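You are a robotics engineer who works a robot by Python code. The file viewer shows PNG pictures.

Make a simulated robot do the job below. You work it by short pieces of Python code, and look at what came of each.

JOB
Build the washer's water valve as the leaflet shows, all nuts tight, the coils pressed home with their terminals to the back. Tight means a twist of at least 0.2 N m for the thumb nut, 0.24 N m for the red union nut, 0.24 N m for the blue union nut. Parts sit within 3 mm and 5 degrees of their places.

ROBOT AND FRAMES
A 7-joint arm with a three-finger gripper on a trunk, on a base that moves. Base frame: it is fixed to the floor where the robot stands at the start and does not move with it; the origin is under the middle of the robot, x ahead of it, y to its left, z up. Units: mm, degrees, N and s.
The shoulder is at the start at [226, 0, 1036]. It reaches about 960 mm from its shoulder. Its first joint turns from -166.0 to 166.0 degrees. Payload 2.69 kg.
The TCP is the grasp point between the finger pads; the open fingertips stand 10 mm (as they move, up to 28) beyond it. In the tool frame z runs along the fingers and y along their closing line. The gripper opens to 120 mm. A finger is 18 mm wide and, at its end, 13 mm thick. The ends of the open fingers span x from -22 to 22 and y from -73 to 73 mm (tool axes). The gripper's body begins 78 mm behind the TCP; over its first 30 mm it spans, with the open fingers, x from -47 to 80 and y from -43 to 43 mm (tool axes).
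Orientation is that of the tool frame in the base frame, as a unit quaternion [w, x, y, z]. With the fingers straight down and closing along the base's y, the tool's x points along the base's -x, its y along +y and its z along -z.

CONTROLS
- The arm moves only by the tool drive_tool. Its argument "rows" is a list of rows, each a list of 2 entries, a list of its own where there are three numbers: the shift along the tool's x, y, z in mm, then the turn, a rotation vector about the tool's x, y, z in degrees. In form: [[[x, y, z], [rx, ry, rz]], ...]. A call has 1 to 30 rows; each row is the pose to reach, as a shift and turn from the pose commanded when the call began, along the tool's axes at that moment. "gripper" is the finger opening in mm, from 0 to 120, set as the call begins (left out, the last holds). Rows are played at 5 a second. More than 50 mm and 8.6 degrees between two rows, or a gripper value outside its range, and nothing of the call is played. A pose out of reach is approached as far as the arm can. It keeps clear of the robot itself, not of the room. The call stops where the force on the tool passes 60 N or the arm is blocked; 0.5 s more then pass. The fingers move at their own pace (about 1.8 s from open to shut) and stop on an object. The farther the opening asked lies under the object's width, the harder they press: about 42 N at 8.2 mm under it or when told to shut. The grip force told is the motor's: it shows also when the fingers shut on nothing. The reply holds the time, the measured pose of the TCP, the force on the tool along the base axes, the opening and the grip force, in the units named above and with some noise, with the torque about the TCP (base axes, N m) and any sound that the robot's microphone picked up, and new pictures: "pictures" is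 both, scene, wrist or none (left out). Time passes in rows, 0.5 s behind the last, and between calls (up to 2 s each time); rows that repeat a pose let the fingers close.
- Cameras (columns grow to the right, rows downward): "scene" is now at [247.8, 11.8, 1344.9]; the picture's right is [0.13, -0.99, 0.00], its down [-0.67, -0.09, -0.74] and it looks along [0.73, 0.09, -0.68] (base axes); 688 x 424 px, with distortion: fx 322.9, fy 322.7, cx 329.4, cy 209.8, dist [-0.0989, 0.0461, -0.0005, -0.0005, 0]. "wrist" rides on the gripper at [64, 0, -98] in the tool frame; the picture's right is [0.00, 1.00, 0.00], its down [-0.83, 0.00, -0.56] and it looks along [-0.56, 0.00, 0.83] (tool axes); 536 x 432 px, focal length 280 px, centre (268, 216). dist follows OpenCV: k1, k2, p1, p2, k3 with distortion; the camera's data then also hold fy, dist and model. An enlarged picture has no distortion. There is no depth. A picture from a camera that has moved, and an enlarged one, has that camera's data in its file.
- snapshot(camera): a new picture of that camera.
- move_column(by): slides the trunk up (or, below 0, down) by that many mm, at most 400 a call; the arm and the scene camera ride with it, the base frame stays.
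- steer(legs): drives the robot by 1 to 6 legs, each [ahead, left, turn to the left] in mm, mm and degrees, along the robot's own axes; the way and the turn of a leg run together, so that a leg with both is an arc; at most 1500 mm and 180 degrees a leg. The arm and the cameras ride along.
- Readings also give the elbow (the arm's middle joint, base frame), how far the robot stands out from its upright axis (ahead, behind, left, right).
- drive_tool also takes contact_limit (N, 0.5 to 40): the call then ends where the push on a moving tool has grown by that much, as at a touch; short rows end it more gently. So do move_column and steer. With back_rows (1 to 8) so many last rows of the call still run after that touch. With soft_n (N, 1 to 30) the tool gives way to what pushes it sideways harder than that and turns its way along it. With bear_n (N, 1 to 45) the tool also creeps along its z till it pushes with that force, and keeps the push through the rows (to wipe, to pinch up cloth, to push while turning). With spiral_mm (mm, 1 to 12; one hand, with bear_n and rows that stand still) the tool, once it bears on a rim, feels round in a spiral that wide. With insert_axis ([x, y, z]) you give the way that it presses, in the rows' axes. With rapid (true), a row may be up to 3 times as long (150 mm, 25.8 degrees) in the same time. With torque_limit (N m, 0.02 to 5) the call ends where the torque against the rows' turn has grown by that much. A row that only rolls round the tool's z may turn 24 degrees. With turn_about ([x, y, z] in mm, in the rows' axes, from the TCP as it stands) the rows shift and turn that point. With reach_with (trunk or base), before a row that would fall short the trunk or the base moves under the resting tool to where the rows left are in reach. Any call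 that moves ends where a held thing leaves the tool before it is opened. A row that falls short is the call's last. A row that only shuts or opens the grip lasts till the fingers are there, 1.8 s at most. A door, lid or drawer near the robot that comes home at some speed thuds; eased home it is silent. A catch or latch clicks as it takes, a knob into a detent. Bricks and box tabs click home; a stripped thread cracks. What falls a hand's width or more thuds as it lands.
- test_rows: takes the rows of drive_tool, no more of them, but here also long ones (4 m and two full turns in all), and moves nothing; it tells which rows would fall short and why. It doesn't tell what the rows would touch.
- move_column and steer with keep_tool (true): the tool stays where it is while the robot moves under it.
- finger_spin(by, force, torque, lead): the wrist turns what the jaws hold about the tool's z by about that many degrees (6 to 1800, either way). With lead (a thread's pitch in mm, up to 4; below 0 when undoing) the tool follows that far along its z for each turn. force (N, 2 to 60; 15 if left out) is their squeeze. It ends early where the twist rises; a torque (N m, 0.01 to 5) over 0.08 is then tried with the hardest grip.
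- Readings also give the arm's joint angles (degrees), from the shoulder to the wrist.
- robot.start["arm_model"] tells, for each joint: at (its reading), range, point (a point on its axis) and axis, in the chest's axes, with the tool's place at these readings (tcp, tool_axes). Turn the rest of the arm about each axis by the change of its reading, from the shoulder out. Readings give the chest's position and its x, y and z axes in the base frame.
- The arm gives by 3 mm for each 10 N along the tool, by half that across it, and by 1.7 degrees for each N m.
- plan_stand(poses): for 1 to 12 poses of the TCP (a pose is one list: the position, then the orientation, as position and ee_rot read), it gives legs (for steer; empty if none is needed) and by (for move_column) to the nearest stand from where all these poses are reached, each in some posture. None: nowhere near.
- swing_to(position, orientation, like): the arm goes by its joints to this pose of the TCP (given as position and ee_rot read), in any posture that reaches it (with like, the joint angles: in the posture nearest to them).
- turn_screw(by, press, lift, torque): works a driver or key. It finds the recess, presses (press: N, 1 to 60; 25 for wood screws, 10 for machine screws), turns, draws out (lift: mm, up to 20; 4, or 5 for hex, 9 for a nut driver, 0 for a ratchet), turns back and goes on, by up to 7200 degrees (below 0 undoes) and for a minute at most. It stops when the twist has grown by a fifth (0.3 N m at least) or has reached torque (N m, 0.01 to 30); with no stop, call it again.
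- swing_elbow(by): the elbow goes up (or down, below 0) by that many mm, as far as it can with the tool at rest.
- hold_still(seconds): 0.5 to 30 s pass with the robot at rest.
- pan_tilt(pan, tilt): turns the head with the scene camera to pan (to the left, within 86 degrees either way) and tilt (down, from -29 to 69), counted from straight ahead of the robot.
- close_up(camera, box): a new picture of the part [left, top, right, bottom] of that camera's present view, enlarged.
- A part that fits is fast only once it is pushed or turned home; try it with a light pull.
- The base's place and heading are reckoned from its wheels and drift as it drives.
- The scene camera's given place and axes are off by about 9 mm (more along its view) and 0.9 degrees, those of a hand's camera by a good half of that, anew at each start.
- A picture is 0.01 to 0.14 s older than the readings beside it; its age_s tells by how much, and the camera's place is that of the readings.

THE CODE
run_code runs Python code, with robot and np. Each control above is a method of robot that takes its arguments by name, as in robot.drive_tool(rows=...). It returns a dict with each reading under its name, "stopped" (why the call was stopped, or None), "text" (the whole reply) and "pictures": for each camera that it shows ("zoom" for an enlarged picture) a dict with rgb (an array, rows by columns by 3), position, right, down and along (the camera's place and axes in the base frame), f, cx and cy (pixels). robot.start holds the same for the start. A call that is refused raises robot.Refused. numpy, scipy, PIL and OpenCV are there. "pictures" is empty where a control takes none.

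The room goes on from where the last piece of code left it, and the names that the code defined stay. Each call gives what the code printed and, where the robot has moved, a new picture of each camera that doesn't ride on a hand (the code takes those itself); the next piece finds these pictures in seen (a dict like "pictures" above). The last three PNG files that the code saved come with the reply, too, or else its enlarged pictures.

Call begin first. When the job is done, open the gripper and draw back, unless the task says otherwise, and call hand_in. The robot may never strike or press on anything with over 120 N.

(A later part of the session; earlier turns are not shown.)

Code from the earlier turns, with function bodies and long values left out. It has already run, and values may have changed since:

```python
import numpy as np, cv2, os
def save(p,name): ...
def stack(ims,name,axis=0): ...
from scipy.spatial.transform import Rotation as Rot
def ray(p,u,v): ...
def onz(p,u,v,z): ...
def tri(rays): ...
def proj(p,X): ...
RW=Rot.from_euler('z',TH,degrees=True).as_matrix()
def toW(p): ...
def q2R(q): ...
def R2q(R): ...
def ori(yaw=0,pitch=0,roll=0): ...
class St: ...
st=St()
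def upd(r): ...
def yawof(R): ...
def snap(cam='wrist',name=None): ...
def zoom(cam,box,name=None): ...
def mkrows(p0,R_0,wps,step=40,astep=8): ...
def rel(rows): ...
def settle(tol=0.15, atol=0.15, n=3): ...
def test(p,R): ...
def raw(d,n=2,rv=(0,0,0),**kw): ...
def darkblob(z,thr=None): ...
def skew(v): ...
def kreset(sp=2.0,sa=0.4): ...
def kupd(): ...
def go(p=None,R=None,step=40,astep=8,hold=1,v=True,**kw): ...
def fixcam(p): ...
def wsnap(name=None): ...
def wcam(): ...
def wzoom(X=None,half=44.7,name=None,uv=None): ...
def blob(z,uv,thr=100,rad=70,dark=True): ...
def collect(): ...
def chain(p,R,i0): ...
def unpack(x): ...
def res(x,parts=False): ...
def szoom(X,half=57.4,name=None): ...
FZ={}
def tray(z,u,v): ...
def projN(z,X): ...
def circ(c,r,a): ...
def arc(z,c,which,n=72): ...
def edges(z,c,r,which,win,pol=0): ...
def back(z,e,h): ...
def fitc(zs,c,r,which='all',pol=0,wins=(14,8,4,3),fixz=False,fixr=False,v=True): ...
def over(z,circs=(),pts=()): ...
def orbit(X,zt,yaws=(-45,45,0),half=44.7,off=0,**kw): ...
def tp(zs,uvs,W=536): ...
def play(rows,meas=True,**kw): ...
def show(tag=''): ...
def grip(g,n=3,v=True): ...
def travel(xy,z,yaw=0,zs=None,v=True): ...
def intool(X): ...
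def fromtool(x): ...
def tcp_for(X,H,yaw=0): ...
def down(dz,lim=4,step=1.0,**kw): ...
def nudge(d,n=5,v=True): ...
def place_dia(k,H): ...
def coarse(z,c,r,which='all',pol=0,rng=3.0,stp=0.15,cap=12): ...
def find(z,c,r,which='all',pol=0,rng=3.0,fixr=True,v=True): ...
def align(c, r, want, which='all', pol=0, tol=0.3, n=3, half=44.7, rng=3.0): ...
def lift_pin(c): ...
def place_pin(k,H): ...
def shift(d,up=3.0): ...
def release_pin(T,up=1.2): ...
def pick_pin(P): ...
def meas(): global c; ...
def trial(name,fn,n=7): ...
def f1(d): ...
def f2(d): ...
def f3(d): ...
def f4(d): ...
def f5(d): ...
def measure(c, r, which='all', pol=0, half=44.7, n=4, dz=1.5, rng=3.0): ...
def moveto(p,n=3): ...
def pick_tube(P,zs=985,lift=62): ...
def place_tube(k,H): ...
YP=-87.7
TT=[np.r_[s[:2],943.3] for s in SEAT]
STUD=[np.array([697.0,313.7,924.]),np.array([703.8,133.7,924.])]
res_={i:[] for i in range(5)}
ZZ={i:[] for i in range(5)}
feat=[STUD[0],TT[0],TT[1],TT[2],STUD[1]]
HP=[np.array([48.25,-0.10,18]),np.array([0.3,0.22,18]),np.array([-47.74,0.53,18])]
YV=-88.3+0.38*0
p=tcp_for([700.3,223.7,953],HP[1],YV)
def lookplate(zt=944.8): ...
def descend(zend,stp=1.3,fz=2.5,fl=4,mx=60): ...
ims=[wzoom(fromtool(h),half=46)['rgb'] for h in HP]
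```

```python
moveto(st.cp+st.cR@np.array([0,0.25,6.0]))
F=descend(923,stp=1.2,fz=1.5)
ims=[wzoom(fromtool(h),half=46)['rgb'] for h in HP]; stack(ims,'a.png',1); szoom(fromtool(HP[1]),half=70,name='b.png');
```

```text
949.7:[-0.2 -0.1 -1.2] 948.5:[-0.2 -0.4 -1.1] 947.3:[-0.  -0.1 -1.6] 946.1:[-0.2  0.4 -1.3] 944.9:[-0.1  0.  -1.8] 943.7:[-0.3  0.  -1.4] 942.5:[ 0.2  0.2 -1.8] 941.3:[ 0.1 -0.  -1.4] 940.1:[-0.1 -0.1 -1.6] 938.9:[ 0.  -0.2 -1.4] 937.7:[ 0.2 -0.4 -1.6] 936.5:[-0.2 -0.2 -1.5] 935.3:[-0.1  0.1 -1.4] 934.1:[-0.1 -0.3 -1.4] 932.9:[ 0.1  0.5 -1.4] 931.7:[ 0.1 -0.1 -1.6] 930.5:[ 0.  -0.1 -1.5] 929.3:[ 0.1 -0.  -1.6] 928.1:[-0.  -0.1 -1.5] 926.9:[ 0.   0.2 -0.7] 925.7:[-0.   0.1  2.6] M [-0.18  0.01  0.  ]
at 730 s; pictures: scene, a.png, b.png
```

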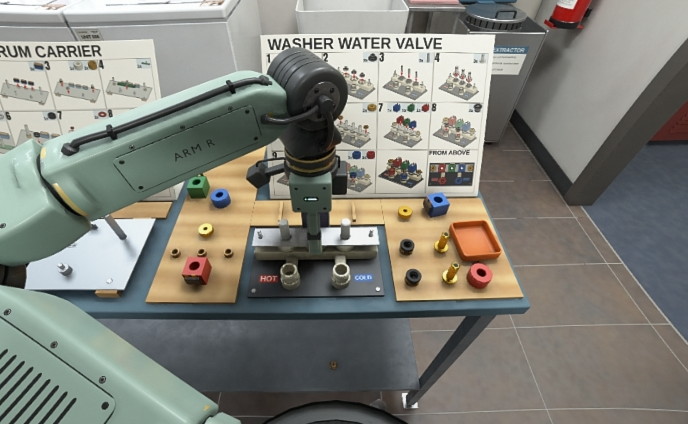

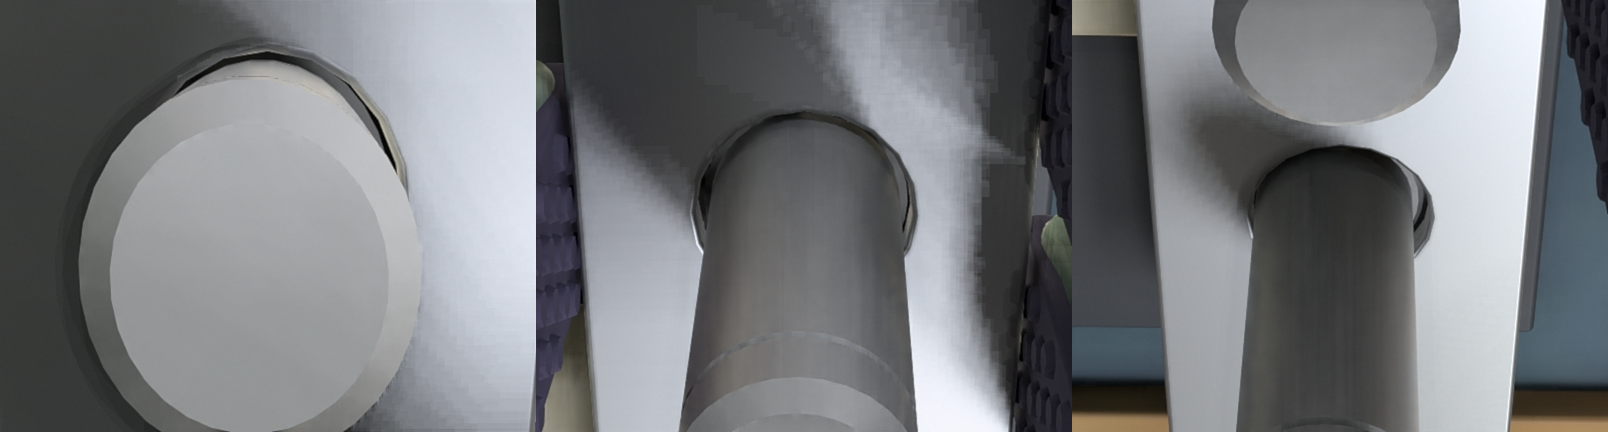

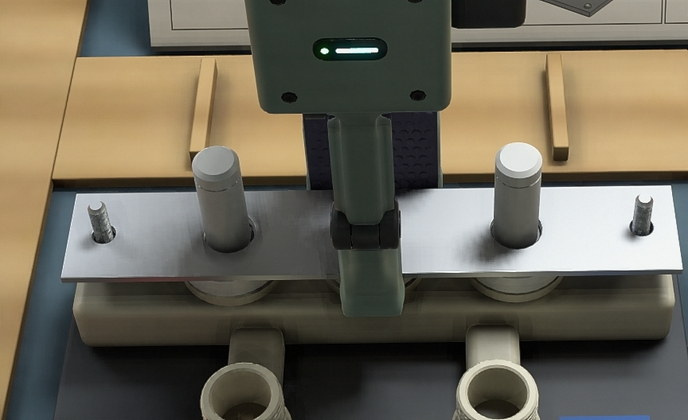

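```python
nudge([0,0,1.0]); grip(48)
go(st.cp+[0,0,20],None,step=5,v=False); go([700,224,995],None,step=15,v=False)
szoom([700,224,915],half=70,name='b.png')
# knuckle size from the earlier finger pictures
for u,v in [(75,333),(18,335),(132,333),(0,335),(140,345)]:
    o,d=tray(FZ[8],u,v); print((u,v),o+d*(10-o[0])/d[0])
for u,v in [(457,212),(407,212),(507,212),(367,225)]:
    o,d=tray(FZ[8],u,v); print((u,v),o+d*(23-o[0])/d[0])
go([760,120,995],0,v=False,gripper=60)
zN=orbit([785,60,873],955)
stack([z['rgb'] for z in zN],'a.png',1)
```

```text
nudge c [699.74 223.13 926.71] p [700.6 223.  927.1] Fm [0.  0.1 0.2] M [-0.1  -0.02  0.05] gap 35.6
grip c [699.74 223.13 926.71] p [700.6 223.  927.1] yaw -88.4 tilt [-0.1  0.1] F m[ 0.2 -0.3  0.1] M [ 0.02 -0.03 -0.01] gap 47.4 gf 0.1 | 
(75, 333) [ 10.   -15.97 -24.32]
(18, 335) [ 10.   -21.16 -24.82]
(132, 333) [ 10.   -10.69 -24.15]
(0, 335) [ 10.   -22.81 -24.87]
(140, 345) [ 10.    -9.72 -26.09]
(457, 212) [ 23.    18.03 -23.87]
(407, 212) [ 23.    13.68 -24.06]
(507, 212) [ 23.    22.39 -23.67]
(367, 225) [ 23.    10.01 -26.64]
at 745 s; pictures: scene, b.png, a.png
```

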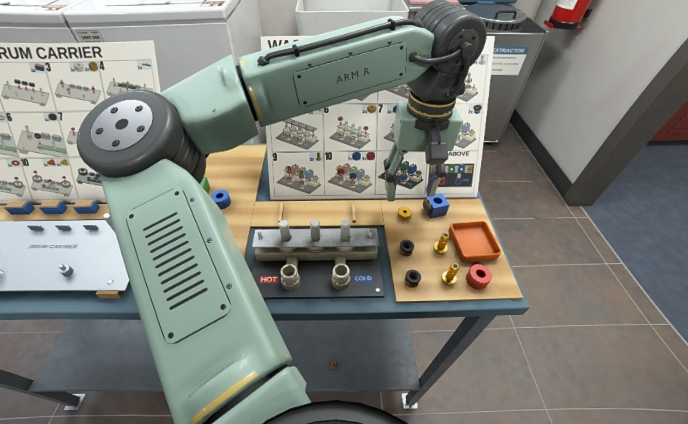

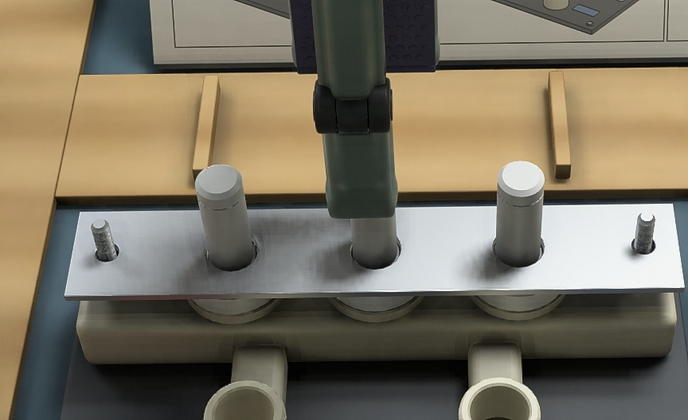

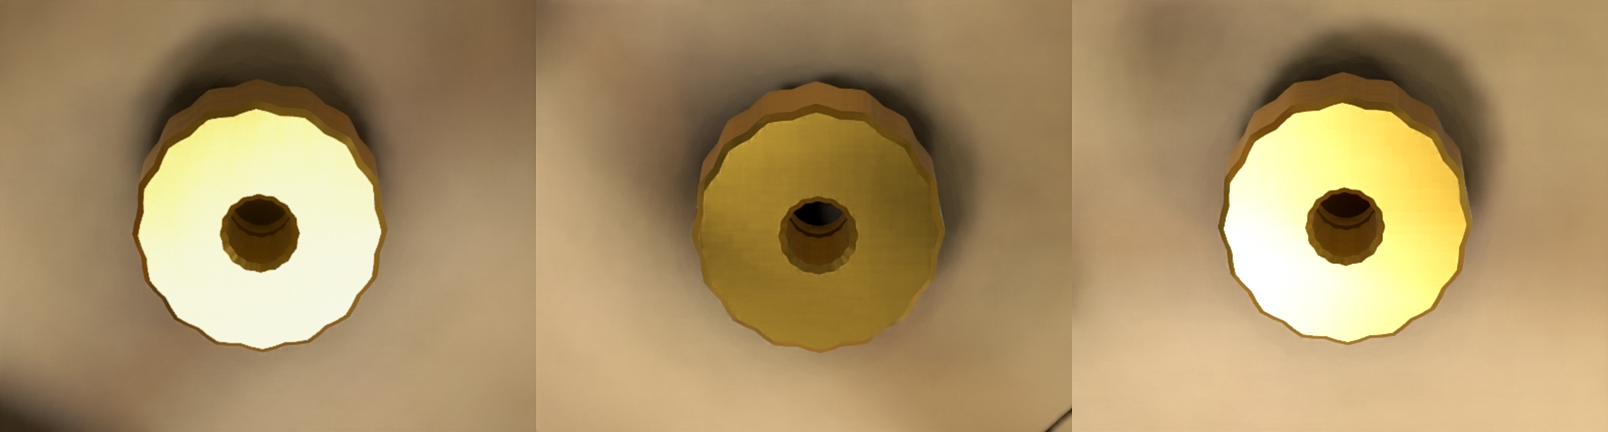

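```python
c=tp(zN,[(260,233),(818,235),(1345,226)])
n1=fitc(zN,c,4.1,wins=(5,3),pol=1); n2=fitc(zN,n1[:3],12.8,wins=(8,4),pol=-1)
z=zN[2]
print(onz(z,1218-1072,226,n1[2]-0.6),onz(z,1472-1072,224,n1[2]-0.6))
for zz in (864,865,866,867,868): print(zz,onz(z,1343-1072,72,zz)-n1[:3])
stack([over(z,[n1,n2]) for z in zN],'a.png',1)
```

```text
tri [783.35  60.43 881.86] [0.36, 0.11, 0.28]
fit [783.27  60.42 882.02   4.03] n [61, 61, 71] med res 0.11
fit [783.22  60.43 882.2   12.28] n [59, 53, 72] med res 0.16
[783.53  47.42 881.42] [782.75  73.73 881.42]
864 [-11.15  -0.37 -18.02]
865 [-11.4   -0.37 -17.02]
866 [-11.64  -0.36 -16.02]
867 [-11.89  -0.36 -15.02]
868 [-12.14  -0.35 -14.02]
at 745 s; pictures: a.png
```

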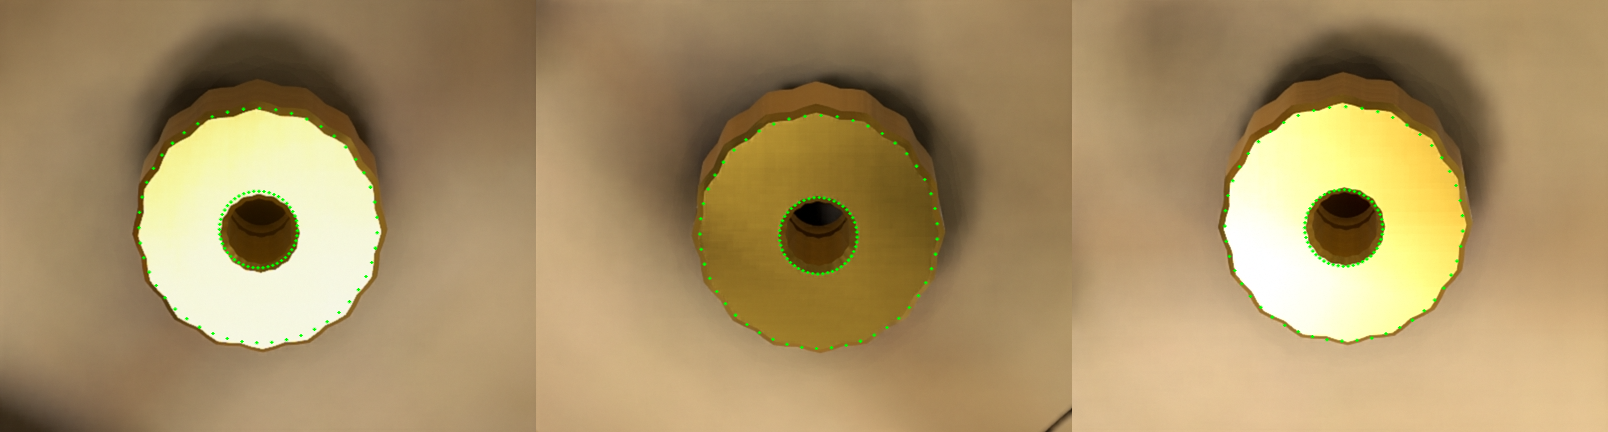

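```python
grip(12,v=False)
go([784.3,60.4,925],0,step=10,hold=1,v=False); go([784.3,60.4,911],0,step=5,hold=1)
F=descend(900,stp=1.1,fz=1.5)
z=szoom([784,60,875],half=30,name='a.png')
go(st.cp+[0,0,12],0,step=5); grip(40)
```

```text
go c [784.37  60.43 911.02] p [785.   60.7 911.2] yaw -0.3 tilt [0.2 0. ] F [-0.3  0.4  0.9] M [0.01 0.   0.  ] gap 11.5 gf 0.0 | 
909.9:[ 0.2 -0.1  0.1] 908.8:[-0.1 -0.2 -0.1] 907.7:[ 0.  -0.2  0.1] 906.6:[ 0.4 -0.   1.2] 905.5:[0.4 0.2 5. ] M [-0.01  0.01  0.01]
go c [784.31  60.47 917.46] p [783.9  60.9 916.9] yaw -0.3 tilt [ 0.2 -0.1] F [ 0.2 -0.5 -0.2] M [ 0.01  0.03 -0.01] gap 11.5 gf 0.0 | 
grip c [784.31  60.47 917.46] p [783.9  60.9 916.9] yaw -0.3 tilt [ 0.2 -0.1] F m[ 0.   0.  -0.1] M [-0.01  0.04 -0.03] gap 39.4 gf 0.1 |
at 759 s; pictures: scene, a.png
```

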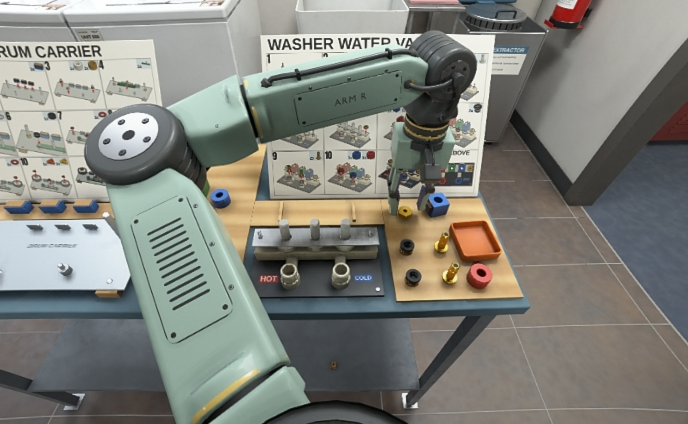

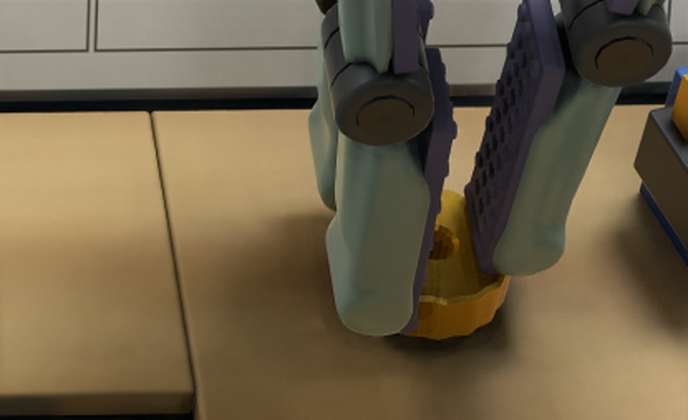

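```python
def pick_nut(P,zt=881.):
    z=wzoom(np.r_[P[:2],zt]); c=find(z,np.r_[P[:2],zt],4.05,pol=1,rng=4)
    go([c[0],c[1]-0.4,zt+24],0,step=5,hold=2,v=False)
    m,z,c=measure(c,4.05,pol=1); ims=[over(z,[c])]
    moveto([m[0]-0.1,m[1]-0.4,zt+17.7]); h=intool(m); grip(20.5)
    go(st.cp+[0,0,10],None,step=3,v=False); go(st.cp+[0,0,45],None,step=15,hold=2,v=False)
    z=wzoom(fromtool(h),half=52); ct=find(z,fromtool(h),4.05,pol=1,rng=1.5); co=find(z,ct[:3],12.3,rng=1.5,pol=-1); print(intool(ct),intool(co))
    ims.append(over(z,[ct,co])); stack(ims,'a.png',1); return intool(ct)
hn=pick_nut([783.6,60.4])
```

```text
fit [782.99  60.92 881.     4.05] n [72] med res 0.04
measure [782.78  61.   881.     4.05] sd [0.14 0.02]
grip c [782.68  60.6  898.7 ] p [783.2  59.7 898.6] yaw -0.3 tilt [ 0.2 -0.1] F m[ 0.2 -0.5  0.1] M [-0.06  0.01  0.  ] gap 24.8 gf 19.7 | 
fit [782.21  61.32 936.02   4.05] n [72] med res 0.05
fit [782.23  61.3  936.02  12.3 ] n [70] med res 0.13
[ 0.48  0.72 17.7 ] [ 0.46  0.7  17.7 ]
at 767 s; pictures: scene, a.png
```

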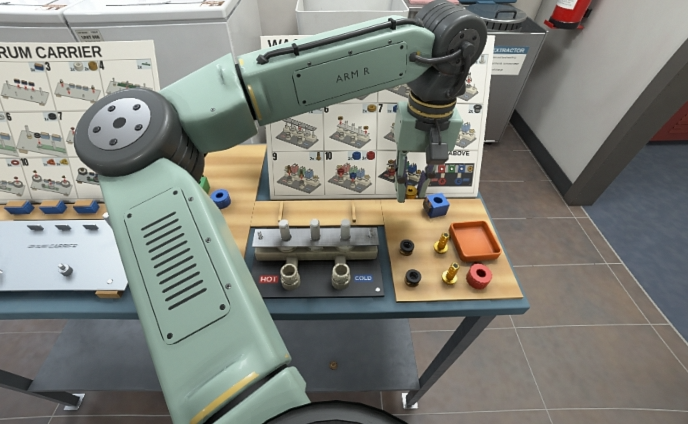

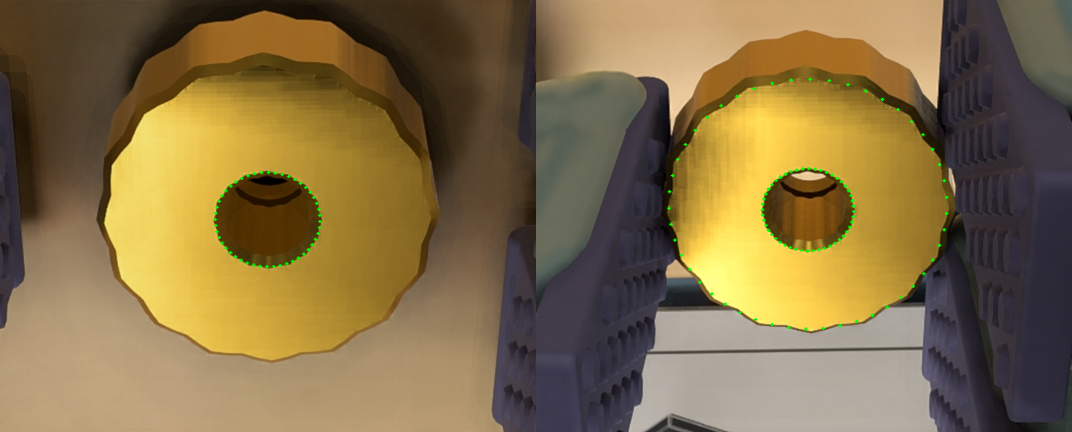

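```python
HN=np.array([0.47,0.7,32.7])
def over_stud(S,yaw,HN,ztop=924.5):
    S=np.r_[S[:2],ztop]; R=ori(yaw)
    p=tcp_for(S+[0,0,32],HN,yaw)-R[:,0]*14; travel(p,p[2],yaw,zs=995,v=False)
    print(st.q,[l for l in st.r['text'].split('\n') if 'allow' in l])
    m,z,c=measure(np.r_[S[:2],ztop-1,3],3.0,n=5,rng=3); ims=[over(z,[c])]
    go(tcp_for(np.r_[m[:2],ztop+22],HN,yaw),yaw,step=5,v=False); go(tcp_for(np.r_[m[:2],ztop+3],HN,yaw),yaw,step=5,hold=2)
    z=wzoom(S,half=60); ims.append(over(z,[m])); stack(ims,'a.png',1); return m
m=over_stud([703,134.3],-60,HN)
szoom([703,134,925],half=35,name='b.png');
```

```text
[ -53.3  104.6   66.5  121.2 -115.  -101.6  -13.4] ["joints allow a turn about the tool's z of: [190.0, -170.0]"]
measure [701.78 133.71 923.5    3.  ] sd [0.07 0.09]
go c [701.48 132.91 960.24] p [702.2 132.4 960.6] yaw -60.2 tilt [0.1 0.2] F m[-0.   0.1 -0.4] M [-0.02 -0.02  0.01] gap 24.8 gf 19.4 |
at 776 s; pictures: scene, a.png, b.png
```

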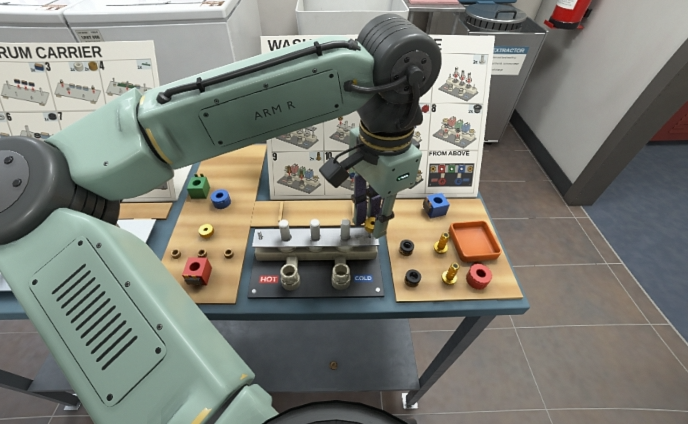

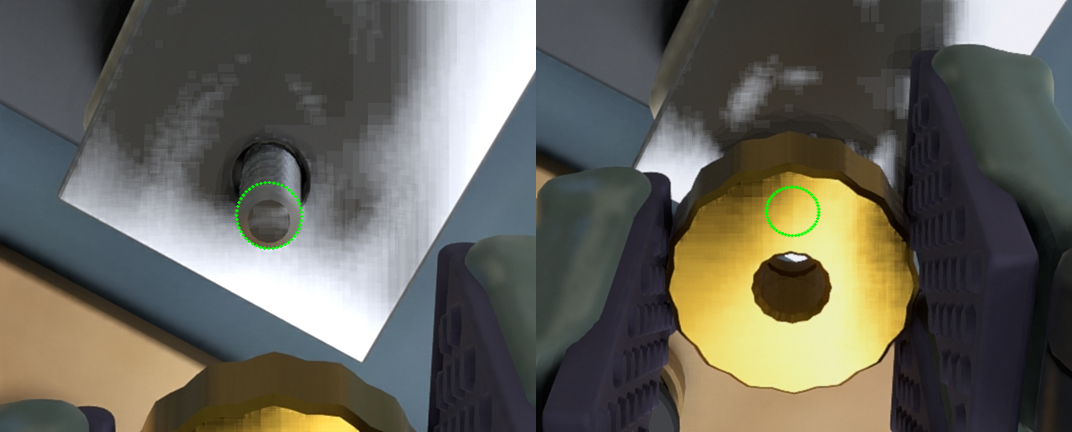

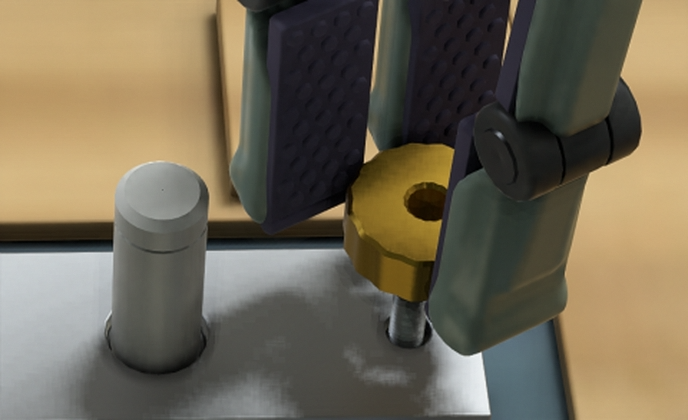

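```python
F=descend(945,stp=1.1,fz=2.0)
print(fromtool(HN))
z=wzoom(fromtool([0.5,0.7,17.7]),half=52,name='a.png'); szoom([703,134,925],half=35,name='b.png');
```

```text
959.1:[-0.1 -0.3 -0.6] 958.0:[ 0.2 -0.2 -0.5] 956.9:[ 0.2 -0.2 -0.6] 955.8:[ 0.2 -0.2 -0.3] 954.7:[ 0.1  0.4 -0.6] 953.6:[ 0.3  0.3 -0.8] 952.5:[-0.   0.3 -0.3] 951.4:[ 0.1  0.  -0.2] 950.3:[ 0.2 -0.3 -1.1] 949.2:[-0.1 -0.1 -0.2] 948.1:[ 0.1  0.1 -0.5] 947.0:[-0.1  0.1 -0.6] 945.9:[ 0.2  0.5 -0.3] 944.8:[ 0.4  1.6 -0.3] M [ 0.02  0.04 -0.02]
[701.86 133.67 912.14]
at 797 s; pictures: scene, a.png, b.png
```

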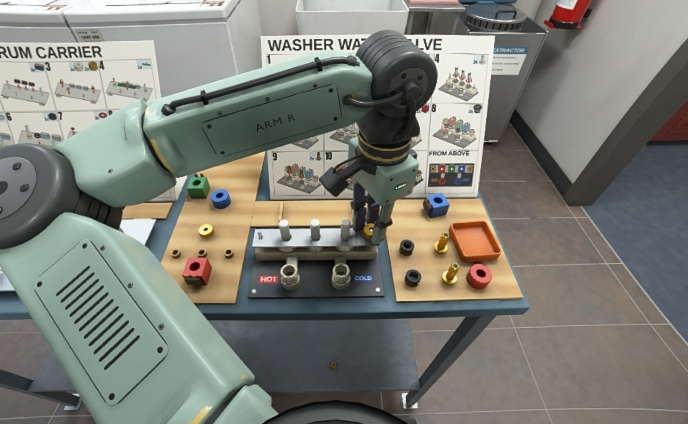

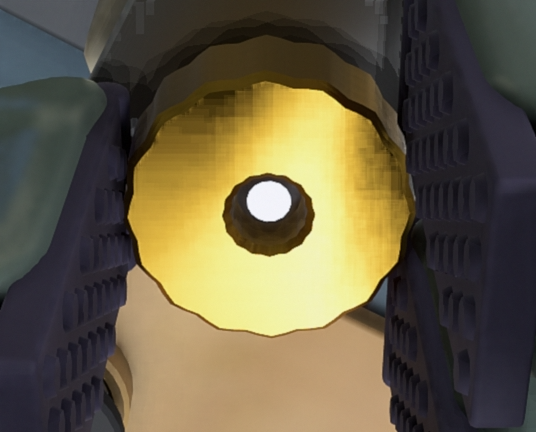

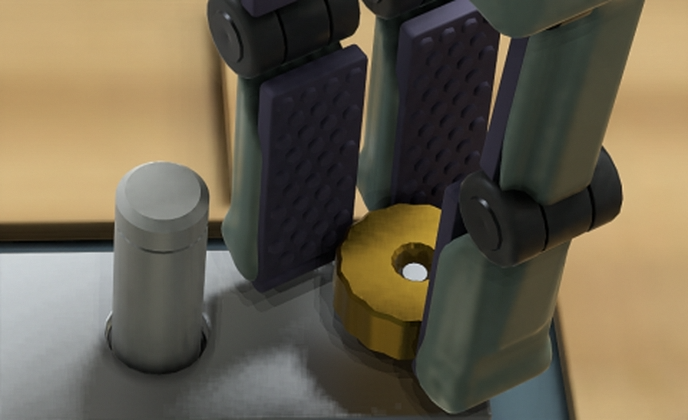

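```python
F=descend(938,stp=1.0,fz=2.0)
print(fromtool(HN))
z=wzoom(fromtool([0.5,0.7,17.7]),half=52,name='a.png'); szoom([703,134,925],half=35,name='b.png');
```

```text
943.8:[-0.   0.5  2.6] M [ 0.01 -0.02  0.  ]
[701.86 133.67 911.14]
at 798 s; pictures: scene, a.png, b.png
```

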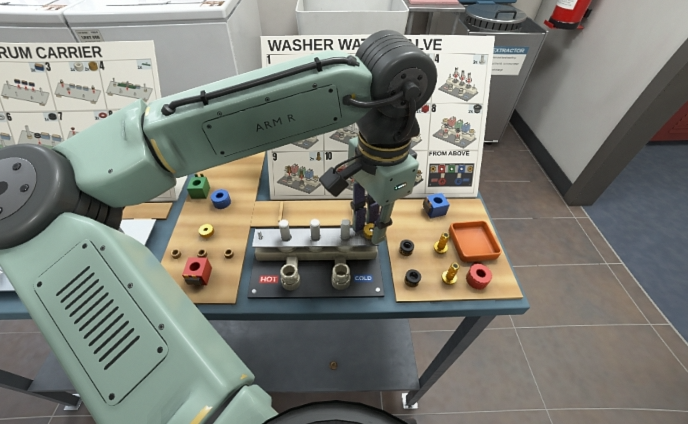

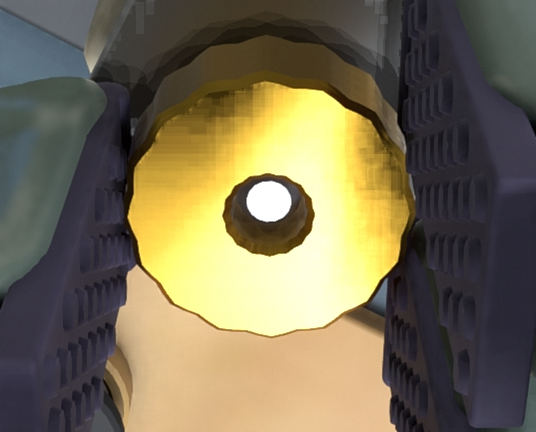

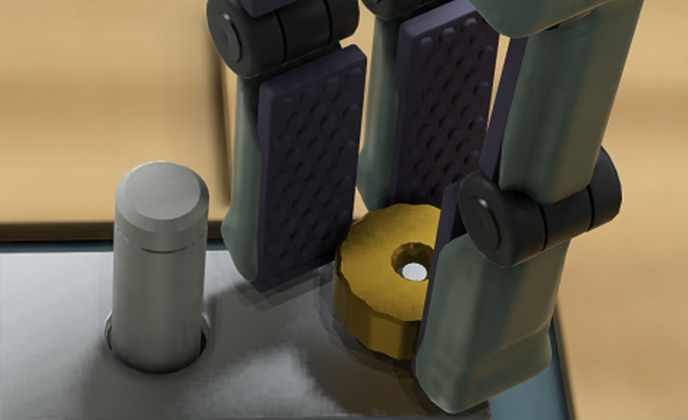

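```python
def twist(deg,ax,pitch=1.0,stp=10,tlim=None,v=True,hold=1):
    # deg>0: clockwise from above, about the point ax (tool frame)
    c=fromtool([ax[0],ax[1],0]); n=int(np.ceil(abs(deg)/stp)); rows=[]
    for i in range(1,n+1):
        a=deg*i/n; R=st.cR@Rot.from_euler('z',a,degrees=True).as_matrix()
        rows.append((c-R@np.array([ax[0],ax[1],0])+[0,0,-pitch*a/360],R))
    rows+=[rows[-1]]*hold; y0=yawof(st.cR); z0=st.cp[2]; P0=st.P.copy(); cR0=st.cR.copy()
    kw={} if tlim is None else dict(torque_limit=tlim)
    r=play(rows,meas=False,**kw); M0=st.M.copy()
    if r['stopped']:
        print('  stopped:',r['stopped'])
        if 'line' in r['stopped']:
            a=(y0-yawof(st.R)+20*np.sign(deg))%360-20*np.sign(deg) if deg>0 else -((yawof(st.R)-y0+20)%360-20)
            st.cR=cR0@Rot.from_euler('z',a,degrees=True).as_matrix(); st.cp=c-st.cR@np.array([ax[0],ax[1],0])+[0,0,-pitch*a/360]; st.P=P0+np.diag([0.2**2]*3+[0,0,np.radians(0.5)**2])
    snd=[l for l in r['text'].split('\n') if 'sound' in l or 'hear' in l]
    Ms=[]
    for i in range(2): upd(robot.hold_still(seconds=0.5)); Ms.append(st.M)
    st.Fm=RW.T@np.array(st.r['mean force']); st.Mm=np.mean(Ms,0); st.tp=st.cp.copy(); st.tR=st.cR.copy()
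    if v: print('twist yaw %.1f (read %.1f)'%(yawof(st.cR),yawof(st.R)),'c',st.cp,'p',st.p.round(1),'Fm',st.Fm.round(1),'Mend',M0,'M',st.Mm,'gap',st.gap,'gf',st.gf,'q7',st.q[6],snd)
    return r
for i in range(4):
    r=twist(40,HN,tlim=0.2)
    if r['stopped'] or np.linalg.norm(st.Fm)>12: break
z=wzoom(fromtool([0.5,0.7,17.7]),half=52,name='a.png'); szoom([703,134,925],half=35,name='b.png');
```

```text
twist yaw -100.0 (read -100.2) c [701.09 133.32 943.73] p [701.3 132.  944.8] Fm [3.1 0.4 2.9] Mend [-0.04 -0.19  0.02] M [-0.03 -0.17  0.03] gap 24.8 gf 19.6 q7 26.9 []
twist yaw -140.0 (read -139.9) c [701.05 133.9  943.62] p [701.9 134.1 944.6] Fm [4.  0.3 3.1] Mend [ 0.01 -0.16  0.01] M [-0.04 -0.16  0.01] gap 24.8 gf 19.5 q7 66.2 []
twist yaw 180.0 (read 179.8) c [701.39 134.36 943.5 ] p [702.2 134.3 944.5] Fm [3.6 0.5 3. ] Mend [ 0.03 -0.05  0.  ] M [ 0.02 -0.07  0.03] gap 24.8 gf 19.6 q7 106.7 []
twist yaw 140.0 (read 139.9) c [701.95 134.5  943.39] p [703.5 133.2 944.7] Fm [3.3 0.7 3.4] Mend [-0.02 -0.11  0.01] M [-0.02 -0.08  0.02] gap 24.8 gf 19.2 q7 146.2 []
at 807 s; pictures: scene, a.png, b.png
```

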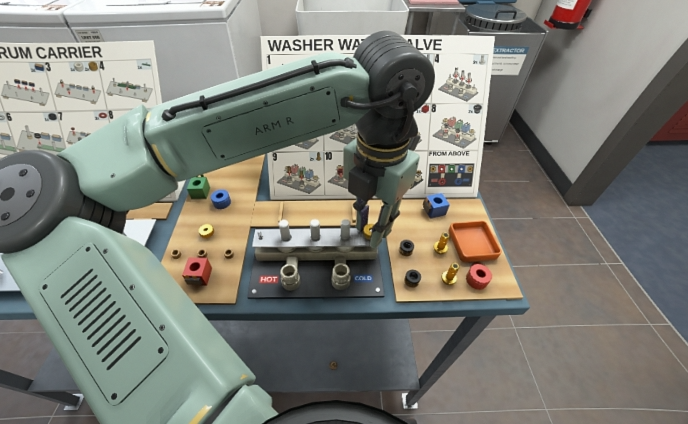

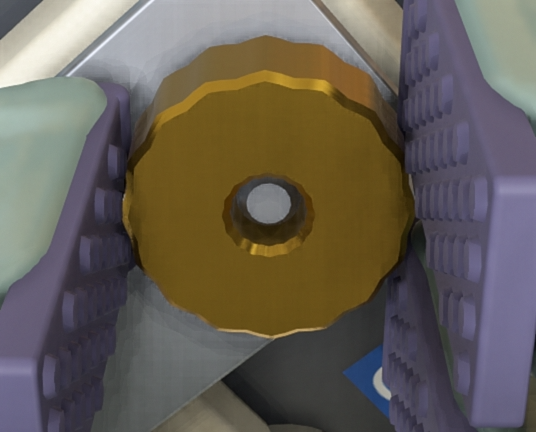

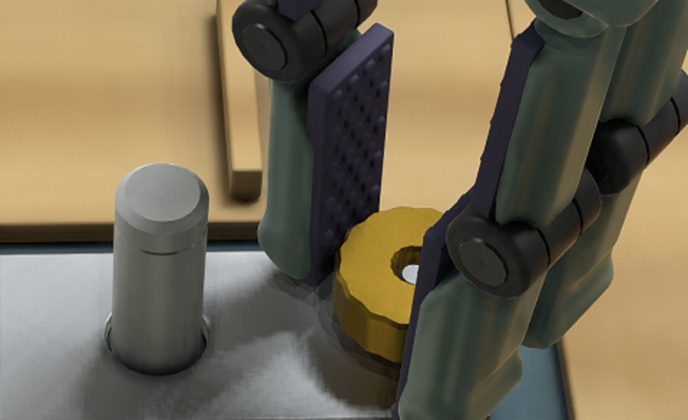

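```python
c0=st.cp.copy()
F=nudge([0.8,0,1.2]); F=nudge([0,0,1.2]); F2=nudge([0,0,-1.4])
assert F[2]<-2
def stroke(ax,back,gopen,gclose,pitch=1.0,tlim=0.15,seg=80):
    grip(gopen,n=2,v=False)
    twist(-back,ax,pitch=0,stp=20,v=False)
    grip(gclose,n=2,v=False)
    done=0
    while done<back-1:
        a=min(seg,back-done); r=twist(a,ax,pitch,stp=8,tlim=tlim); done+=a
        if r['stopped'] or np.linalg.norm(st.Fm)>14 or abs(st.Mm[2])>tlim: return True
    return False
for i in range(2):
    if stroke(HN,155,31,20.5): break
z=wzoom(fromtool([0.5,0.7,17.7]),half=52,name='a.png'); szoom([703,134,925],half=35,name='b.png');
```

```text
nudge c [702.75 134.5  944.59] p [703.6 133.3 944.7] Fm [ 1.  -2.7  0.5] M [-0.01 -0.06 -0.03] gap 24.8
nudge c [702.75 134.5  945.79] p [703.6 133.3 944.8] Fm [ 1.2 -3.2 -4.1] M [-0.05 -0.09 -0.03] gap 24.8
nudge c [702.75 134.5  944.39] p [703.6 133.3 944.8] Fm [ 1.1 -2.7 -1.6] M [-0.06 -0.11  0.  ] gap 24.8
twist yaw -145.0 (read -145.3) c [701.87 133.97 944.17] p [702.1 132.8 944.9] Fm [-0.5 -2.6 -0.1] Mend [-0.02  0.02  0.04] M [-0.02  0.04 -0.04] gap 24.9 gf 17.3 q7 71.9 []
twist yaw 140.0 (read 139.8) c [702.75 134.5  943.96] p [702.5 135.3 945.3] Fm [-3.6 -0.4  0.3] Mend [-0.    0.09  0.04] M [-0.02  0.09  0.03] gap 24.9 gf 16.9 q7 146.8 []
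twist yaw -145.0 (read -144.9) c [701.87 133.97 943.74] p [702.4 134.2 943.4] Fm [0.2 0.6 0.4] Mend [ 0.01 -0.03  0.  ] M [ 0.01 -0.02 -0.04] gap 25.0 gf 19.6 q7 71.3 []
twist yaw 140.0 (read 139.9) c [702.75 134.5  943.53] p [702.7 134.4 943.9] Fm [-0.3 -1.1  0. ] Mend [-0.03 -0.02  0.04] M [ 0.01 -0.03 -0.01] gap 25.0 gf 20.1 q7 146.6 []
at 838 s; pictures: scene, a.png, b.png
```

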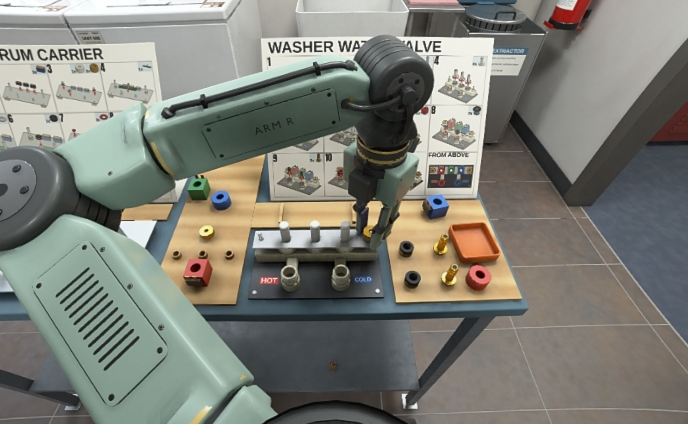

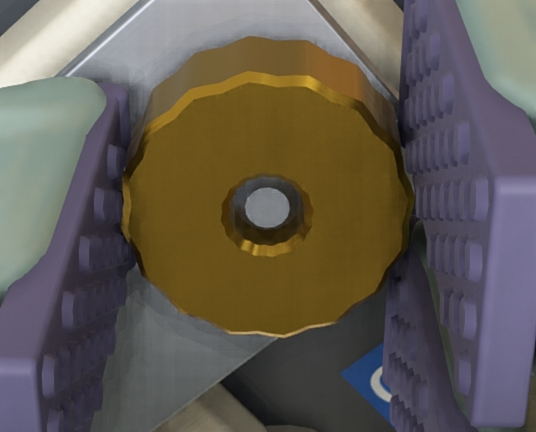

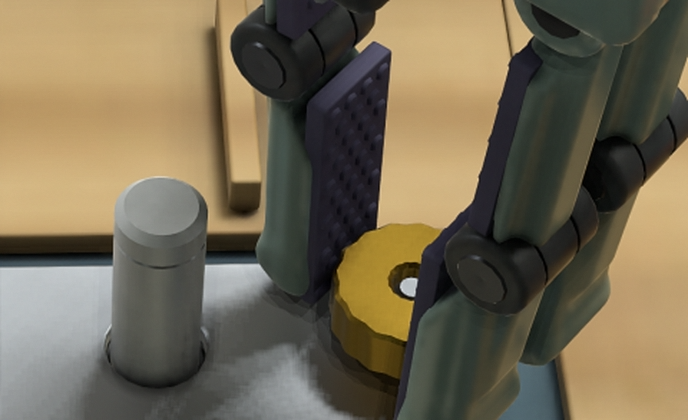

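```python
def stroke(ax,back,gopen,gclose,pitch=1.0,tlim=0.12,seg=80,stp=4):
    grip(gopen,n=2,v=False)
    twist(-back,ax,pitch=0,stp=20,v=False)
    grip(gclose,n=2,v=False)
    done=0
    while done<back-1:
        a=min(seg,back-done); r=twist(a,ax,pitch,stp=stp,tlim=tlim); done+=a
        if r['stopped'] or np.linalg.norm(st.Fm)>14 or abs(st.Mm[2])>tlim: return True
    return False
for i in range(5):
    if stroke(HN,155,31,22): break
z=wzoom(fromtool([0.5,0.7,17.7]),half=52,name='a.png'); szoom([703,134,925],half=35,name='b.png');
```

```text
twist yaw -145.0 (read -145.1) c [701.87 133.97 943.31] p [702.1 132.2 942.5] Fm [ 0.2 -2.8  0.1] Mend [-0.02 -0.02  0.03] M [-0.02 -0.01 -0.03] gap 25.1 gf 11.7 q7 70.9 []
twist yaw 140.0 (read 139.9) c [702.75 134.5  943.1 ] p [703.6 133.9 942.6] Fm [ 0.1 -3.   0.2] Mend [-0.06 -0.01  0.03] M [-0.04 -0.01  0.03] gap 24.9 gf 11.4 q7 146.1 []
twist yaw -145.0 (read -145.2) c [701.87 133.97 942.88] p [700.9 134.1 942.5] Fm [-0.8 -0.4  0.2] Mend [ 0.02 -0.03 -0.06] M [ 0.01 -0.03 -0.03] gap 24.8 gf 11.8 q7 71.3 []
twist yaw 140.0 (read 139.9) c [702.75 134.5  942.67] p [702.4 134.  943.3] Fm [-0.4 -0.5  0.1] Mend [-0.05 -0.02 -0.01] M [-0.02  0.02 -0.01] gap 24.8 gf 11.4 q7 146.5 []
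twist yaw -145.0 (read -144.7) c [701.87 133.97 942.45] p [701.9 132.9 942.6] Fm [-0.1 -0.2  0.3] Mend [ 0.05  0.01 -0.02] M [-0.02  0.03 -0.01] gap 25.1 gf 11.9 q7 71.3 []
twist yaw 140.0 (read 140.0) c [702.75 134.5  942.24] p [702.8 133.5 943.4] Fm [-0.4  0.1  0.3] Mend [ 0.04 -0.05  0.04] M [ 0.01  0.01 -0.  ] gap 25.1 gf 11.7 q7 146.5 []
twist yaw -145.0 (read -144.7) c [701.87 133.97 942.02] p [700.5 133.7 943. ] Fm [-0.5 -0.3 -0. ] Mend [-0.04  0.04  0.02] M [ 0.02 -0.02 -0.04] gap 25.3 gf 11.7 q7 70.6 []
twist yaw 140.0 (read 140.3) c [702.75 134.5  941.81] p [701.4 134.2 942.4] Fm [-0.1  0.5 -0.6] Mend [-0.03  0.05  0.  ] M [ 0.01 -0.   -0.03] gap 25.3 gf 12.1 q7 145.8 []
twist yaw -145.0 (read -144.8) c [701.87 133.97 941.59] p [702.9 133.1 941.9] Fm [ 0.2 -0.2 -0.1] Mend [0.02 0.07 0.04] M [-0.02  0.   -0.06] gap 25.2 gf 12.3 q7 71.0 []
twist yaw 140.0 (read 139.9) c [702.75 134.5  941.38] p [702.1 134.2 942.1] Fm [-0.4  0.2 -0.2] Mend [ 0.02 -0.03  0.03] M [ 0.   -0.    0.01] gap 25.2 gf 11.9 q7 145.5 []
at 920 s; pictures: scene, a.png, b.png
```

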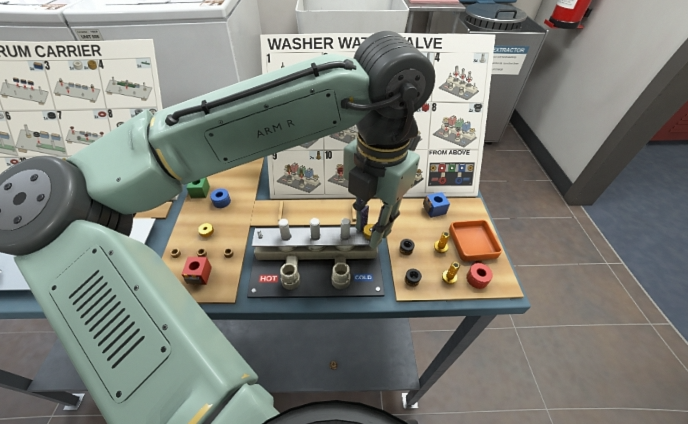

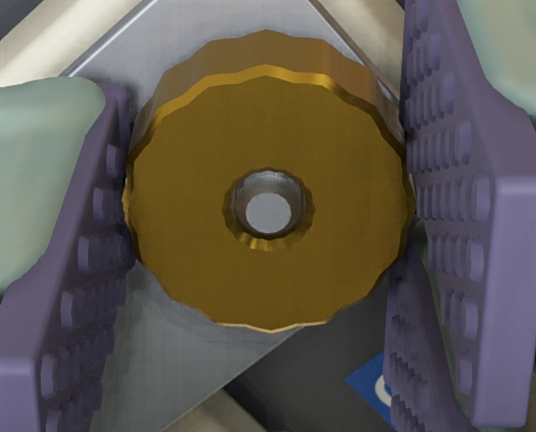

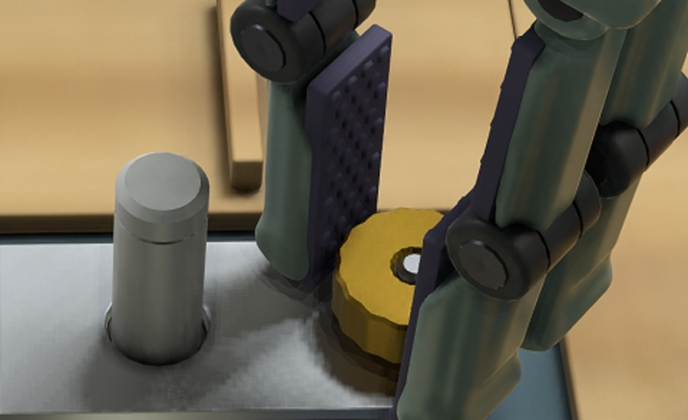

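```python
for i in range(5):
    if stroke(HN,155,31,22): break
z=wzoom(fromtool([0.5,0.7,17.7]),half=52,name='a.png'); szoom([703,134,925],half=35,name='b.png');
```

```text
twist yaw -145.0 (read -144.8) c [701.87 133.97 941.16] p [702.1 133.6 940.6] Fm [-0.2  0.6 -0.1] Mend [0.03 0.06 0.05] M [ 0.   -0.02  0.  ] gap 25.0 gf 13.2 q7 70.6 []
twist yaw 140.0 (read 140.2) c [702.75 134.5  940.95] p [702.2 134.1 941.2] Fm [-0.4 -0.1 -0.2] Mend [-0.03  0.01  0.04] M [ 0.03  0.01 -0.02] gap 25.0 gf 12.2 q7 145.8 []
twist yaw -145.0 (read -144.8) c [701.87 133.97 940.73] p [701.9 134.2 941.7] Fm [0.3 0.2 0.1] Mend [-0.04  0.07  0.05] M [ 0.01 -0.   -0.01] gap 25.3 gf 12.1 q7 71.2 []
twist yaw 140.0 (read 140.0) c [702.75 134.5  940.52] p [701.7 133.6 941.5] Fm [ 0.1 -3.2 -7.2] Mend [ 0.02 -0.05  0.04] M [-0.04 -0.03  0.01] gap 25.3 gf 11.7 q7 145.4 []
twist yaw -145.0 (read -145.1) c [701.87 133.97 940.3 ] p [701.9 134.1 941. ] Fm [-0.   0.4  0. ] Mend [ 0.03 -0.01  0.02] M [-0.04  0.01 -0.01] gap 25.4 gf 12.7 q7 71.2 []
twist yaw 140.0 (read 140.1) c [702.75 134.5  940.09] p [703. 134. 940.] Fm [ 0.3 -0.1 -0. ] Mend [-0.05 -0.03  0.11] M [-0.02 -0.    0.04] gap 25.4 gf 12.1 q7 145.3 []
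  stopped: stopped in row 3: the torque grew by the amount asked; the commanded pose is now the measured one
twist yaw -70.3 (read -70.3) c [701.97 132.72 941.4 ] p [702.  132.7 941.4] Fm [ 0.2 -0.6 -0. ] Mend [ 0.01  0.   -0.09] M [-0.    0.02 -0.01] gap 25.3 gf 12.5 q7 -0.7 []
at 981 s; pictures: scene, a.png, b.png
```

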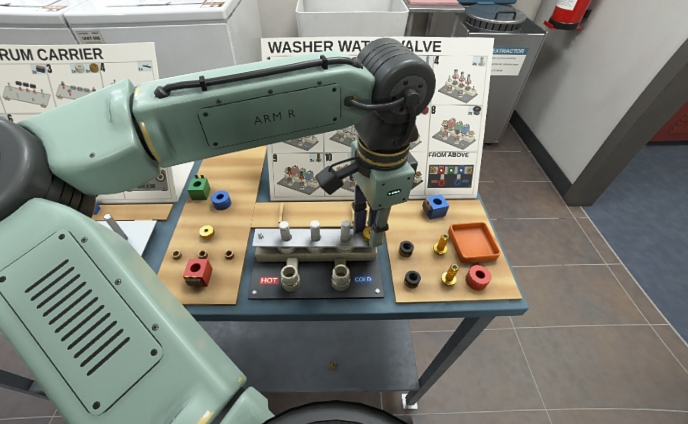

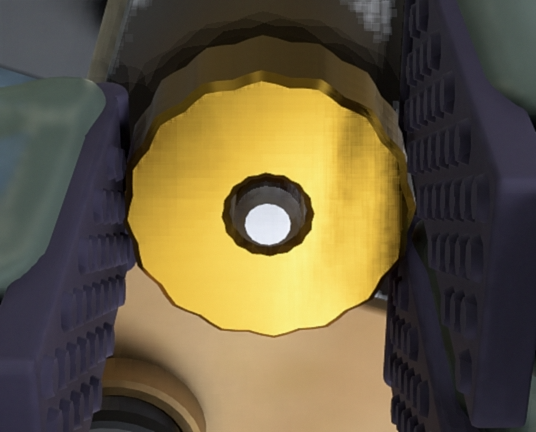

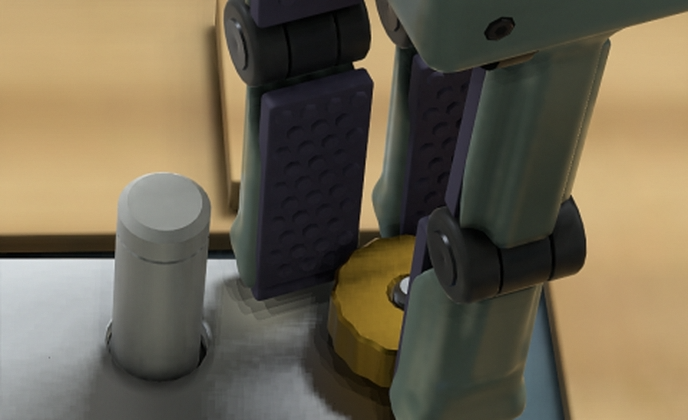

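```python
def readM(n=6):
    Ms=[];Fs=[]
    for i in range(n): upd(robot.hold_still(seconds=0.5)); Ms.append(st.M); Fs.append(RW.T@np.array(st.r['mean force']))
    return np.mean(Ms,0),np.mean(Fs,0)
def tighten(ax,target,stp=1.5,mx=30,pitch=1.0):
    out=[]
    for i in range(mx):
        c=fromtool([ax[0],ax[1],0]); R=st.cR@Rot.from_euler('z',stp,degrees=True).as_matrix()
        r=play([(c-R@np.array([ax[0],ax[1],0])+[0,0,-pitch*stp/360],R)]*2,meas=False); M0=st.M[2]
        snd=[l for l in r['text'].split('\n') if 'sound' in l or 'hear' in l]
        M,F=readM(3); print('yaw %.1f read %.1f M0 %.2f'%(yawof(st.cR),yawof(st.R),M0),'M',M,'F',F.round(1),'gap',st.gap,'gf',st.gf,snd)
        if M[2]>target or r['stopped'] or snd: break
    st.tp=st.cp.copy(); st.tR=st.cR.copy(); return M
grip(16)
print(readM())
M=tighten(HN,0.28,mx=14)
```

```text
grip c [701.97 132.72 941.4 ] p [702.  132.6 941.4] yaw -70.3 tilt [-0.1  0.2] F m[ -1.   -0.6 -14.4] M [ 0.01 -0.05  0.01] gap 25.0 gf 40.1 | 
(array([ 0.  , -0.01, -0.02]), array([ -2.44,  -0.11, -15.51]))
yaw -71.8 read -72.0 M0 0.08 M [-0.01 -0.01  0.03] F [ -2.7  -0.2 -15.1] gap 25.0 gf 39.7 []
yaw -73.3 read -73.4 M0 0.08 M [-0.03  0.    0.04] F [ -3.1  -0.2 -15.4] gap 25.0 gf 39.6 []
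yaw -74.8 read -74.9 M0 0.10 M [0.   0.   0.03] F [ -3.   -0.2 -15. ] gap 25.0 gf 39.7 []
yaw -76.3 read -76.3 M0 0.09 M [-0.    0.01  0.06] F [ -3.1   0.  -15.3] gap 25.0 gf 39.2 []
yaw -77.8 read -77.8 M0 0.06 M [0.01 0.02 0.05] F [ -3.2   0.1 -15.3] gap 25.0 gf 40.1 []
yaw -79.3 read -79.3 M0 0.09 M [-0.01  0.    0.05] F [ -3.3   0.4 -15.4] gap 25.0 gf 40.4 []
yaw -80.8 read -80.6 M0 0.11 M [-0.02  0.01  0.05] F [ -3.2   0.3 -15.3] gap 25.0 gf 39.8 []
yaw -82.3 read -82.2 M0 0.08 M [0.02 0.1  0.04] F [ -3.3   0.2 -15.1] gap 25.2 gf 39.8 []
yaw -83.8 read -83.7 M0 0.10 M [0.01 0.01 0.06] F [ -2.7   0.3 -14.9] gap 25.2 gf 39.5 []
yaw -85.3 read -85.4 M0 0.12 M [-0.03 -0.02  0.05] F [ -2.9   0.2 -12.2] gap 25.0 gf 39.5 []
yaw -86.8 read -86.7 M0 0.10 M [-0.03 -0.03  0.07] F [ -2.6   0.1 -12.5] gap 25.3 gf 39.7 []
yaw -88.3 read -88.1 M0 0.12 M [-0.02 -0.04  0.05] F [ -3.    0.7 -12.4] gap 25.2 gf 39.5 []
yaw -89.8 read -89.7 M0 0.13 M [0.01 0.   0.07] F [ -2.8   0.7 -12.6] gap 24.8 gf 38.7 []
yaw -91.3 read -91.3 M0 0.08 M [-0.02 -0.01  0.05] F [ -2.7   0.7 -15.2] gap 24.8 gf 39.3 []
at 1015 s; pictures: scene
```

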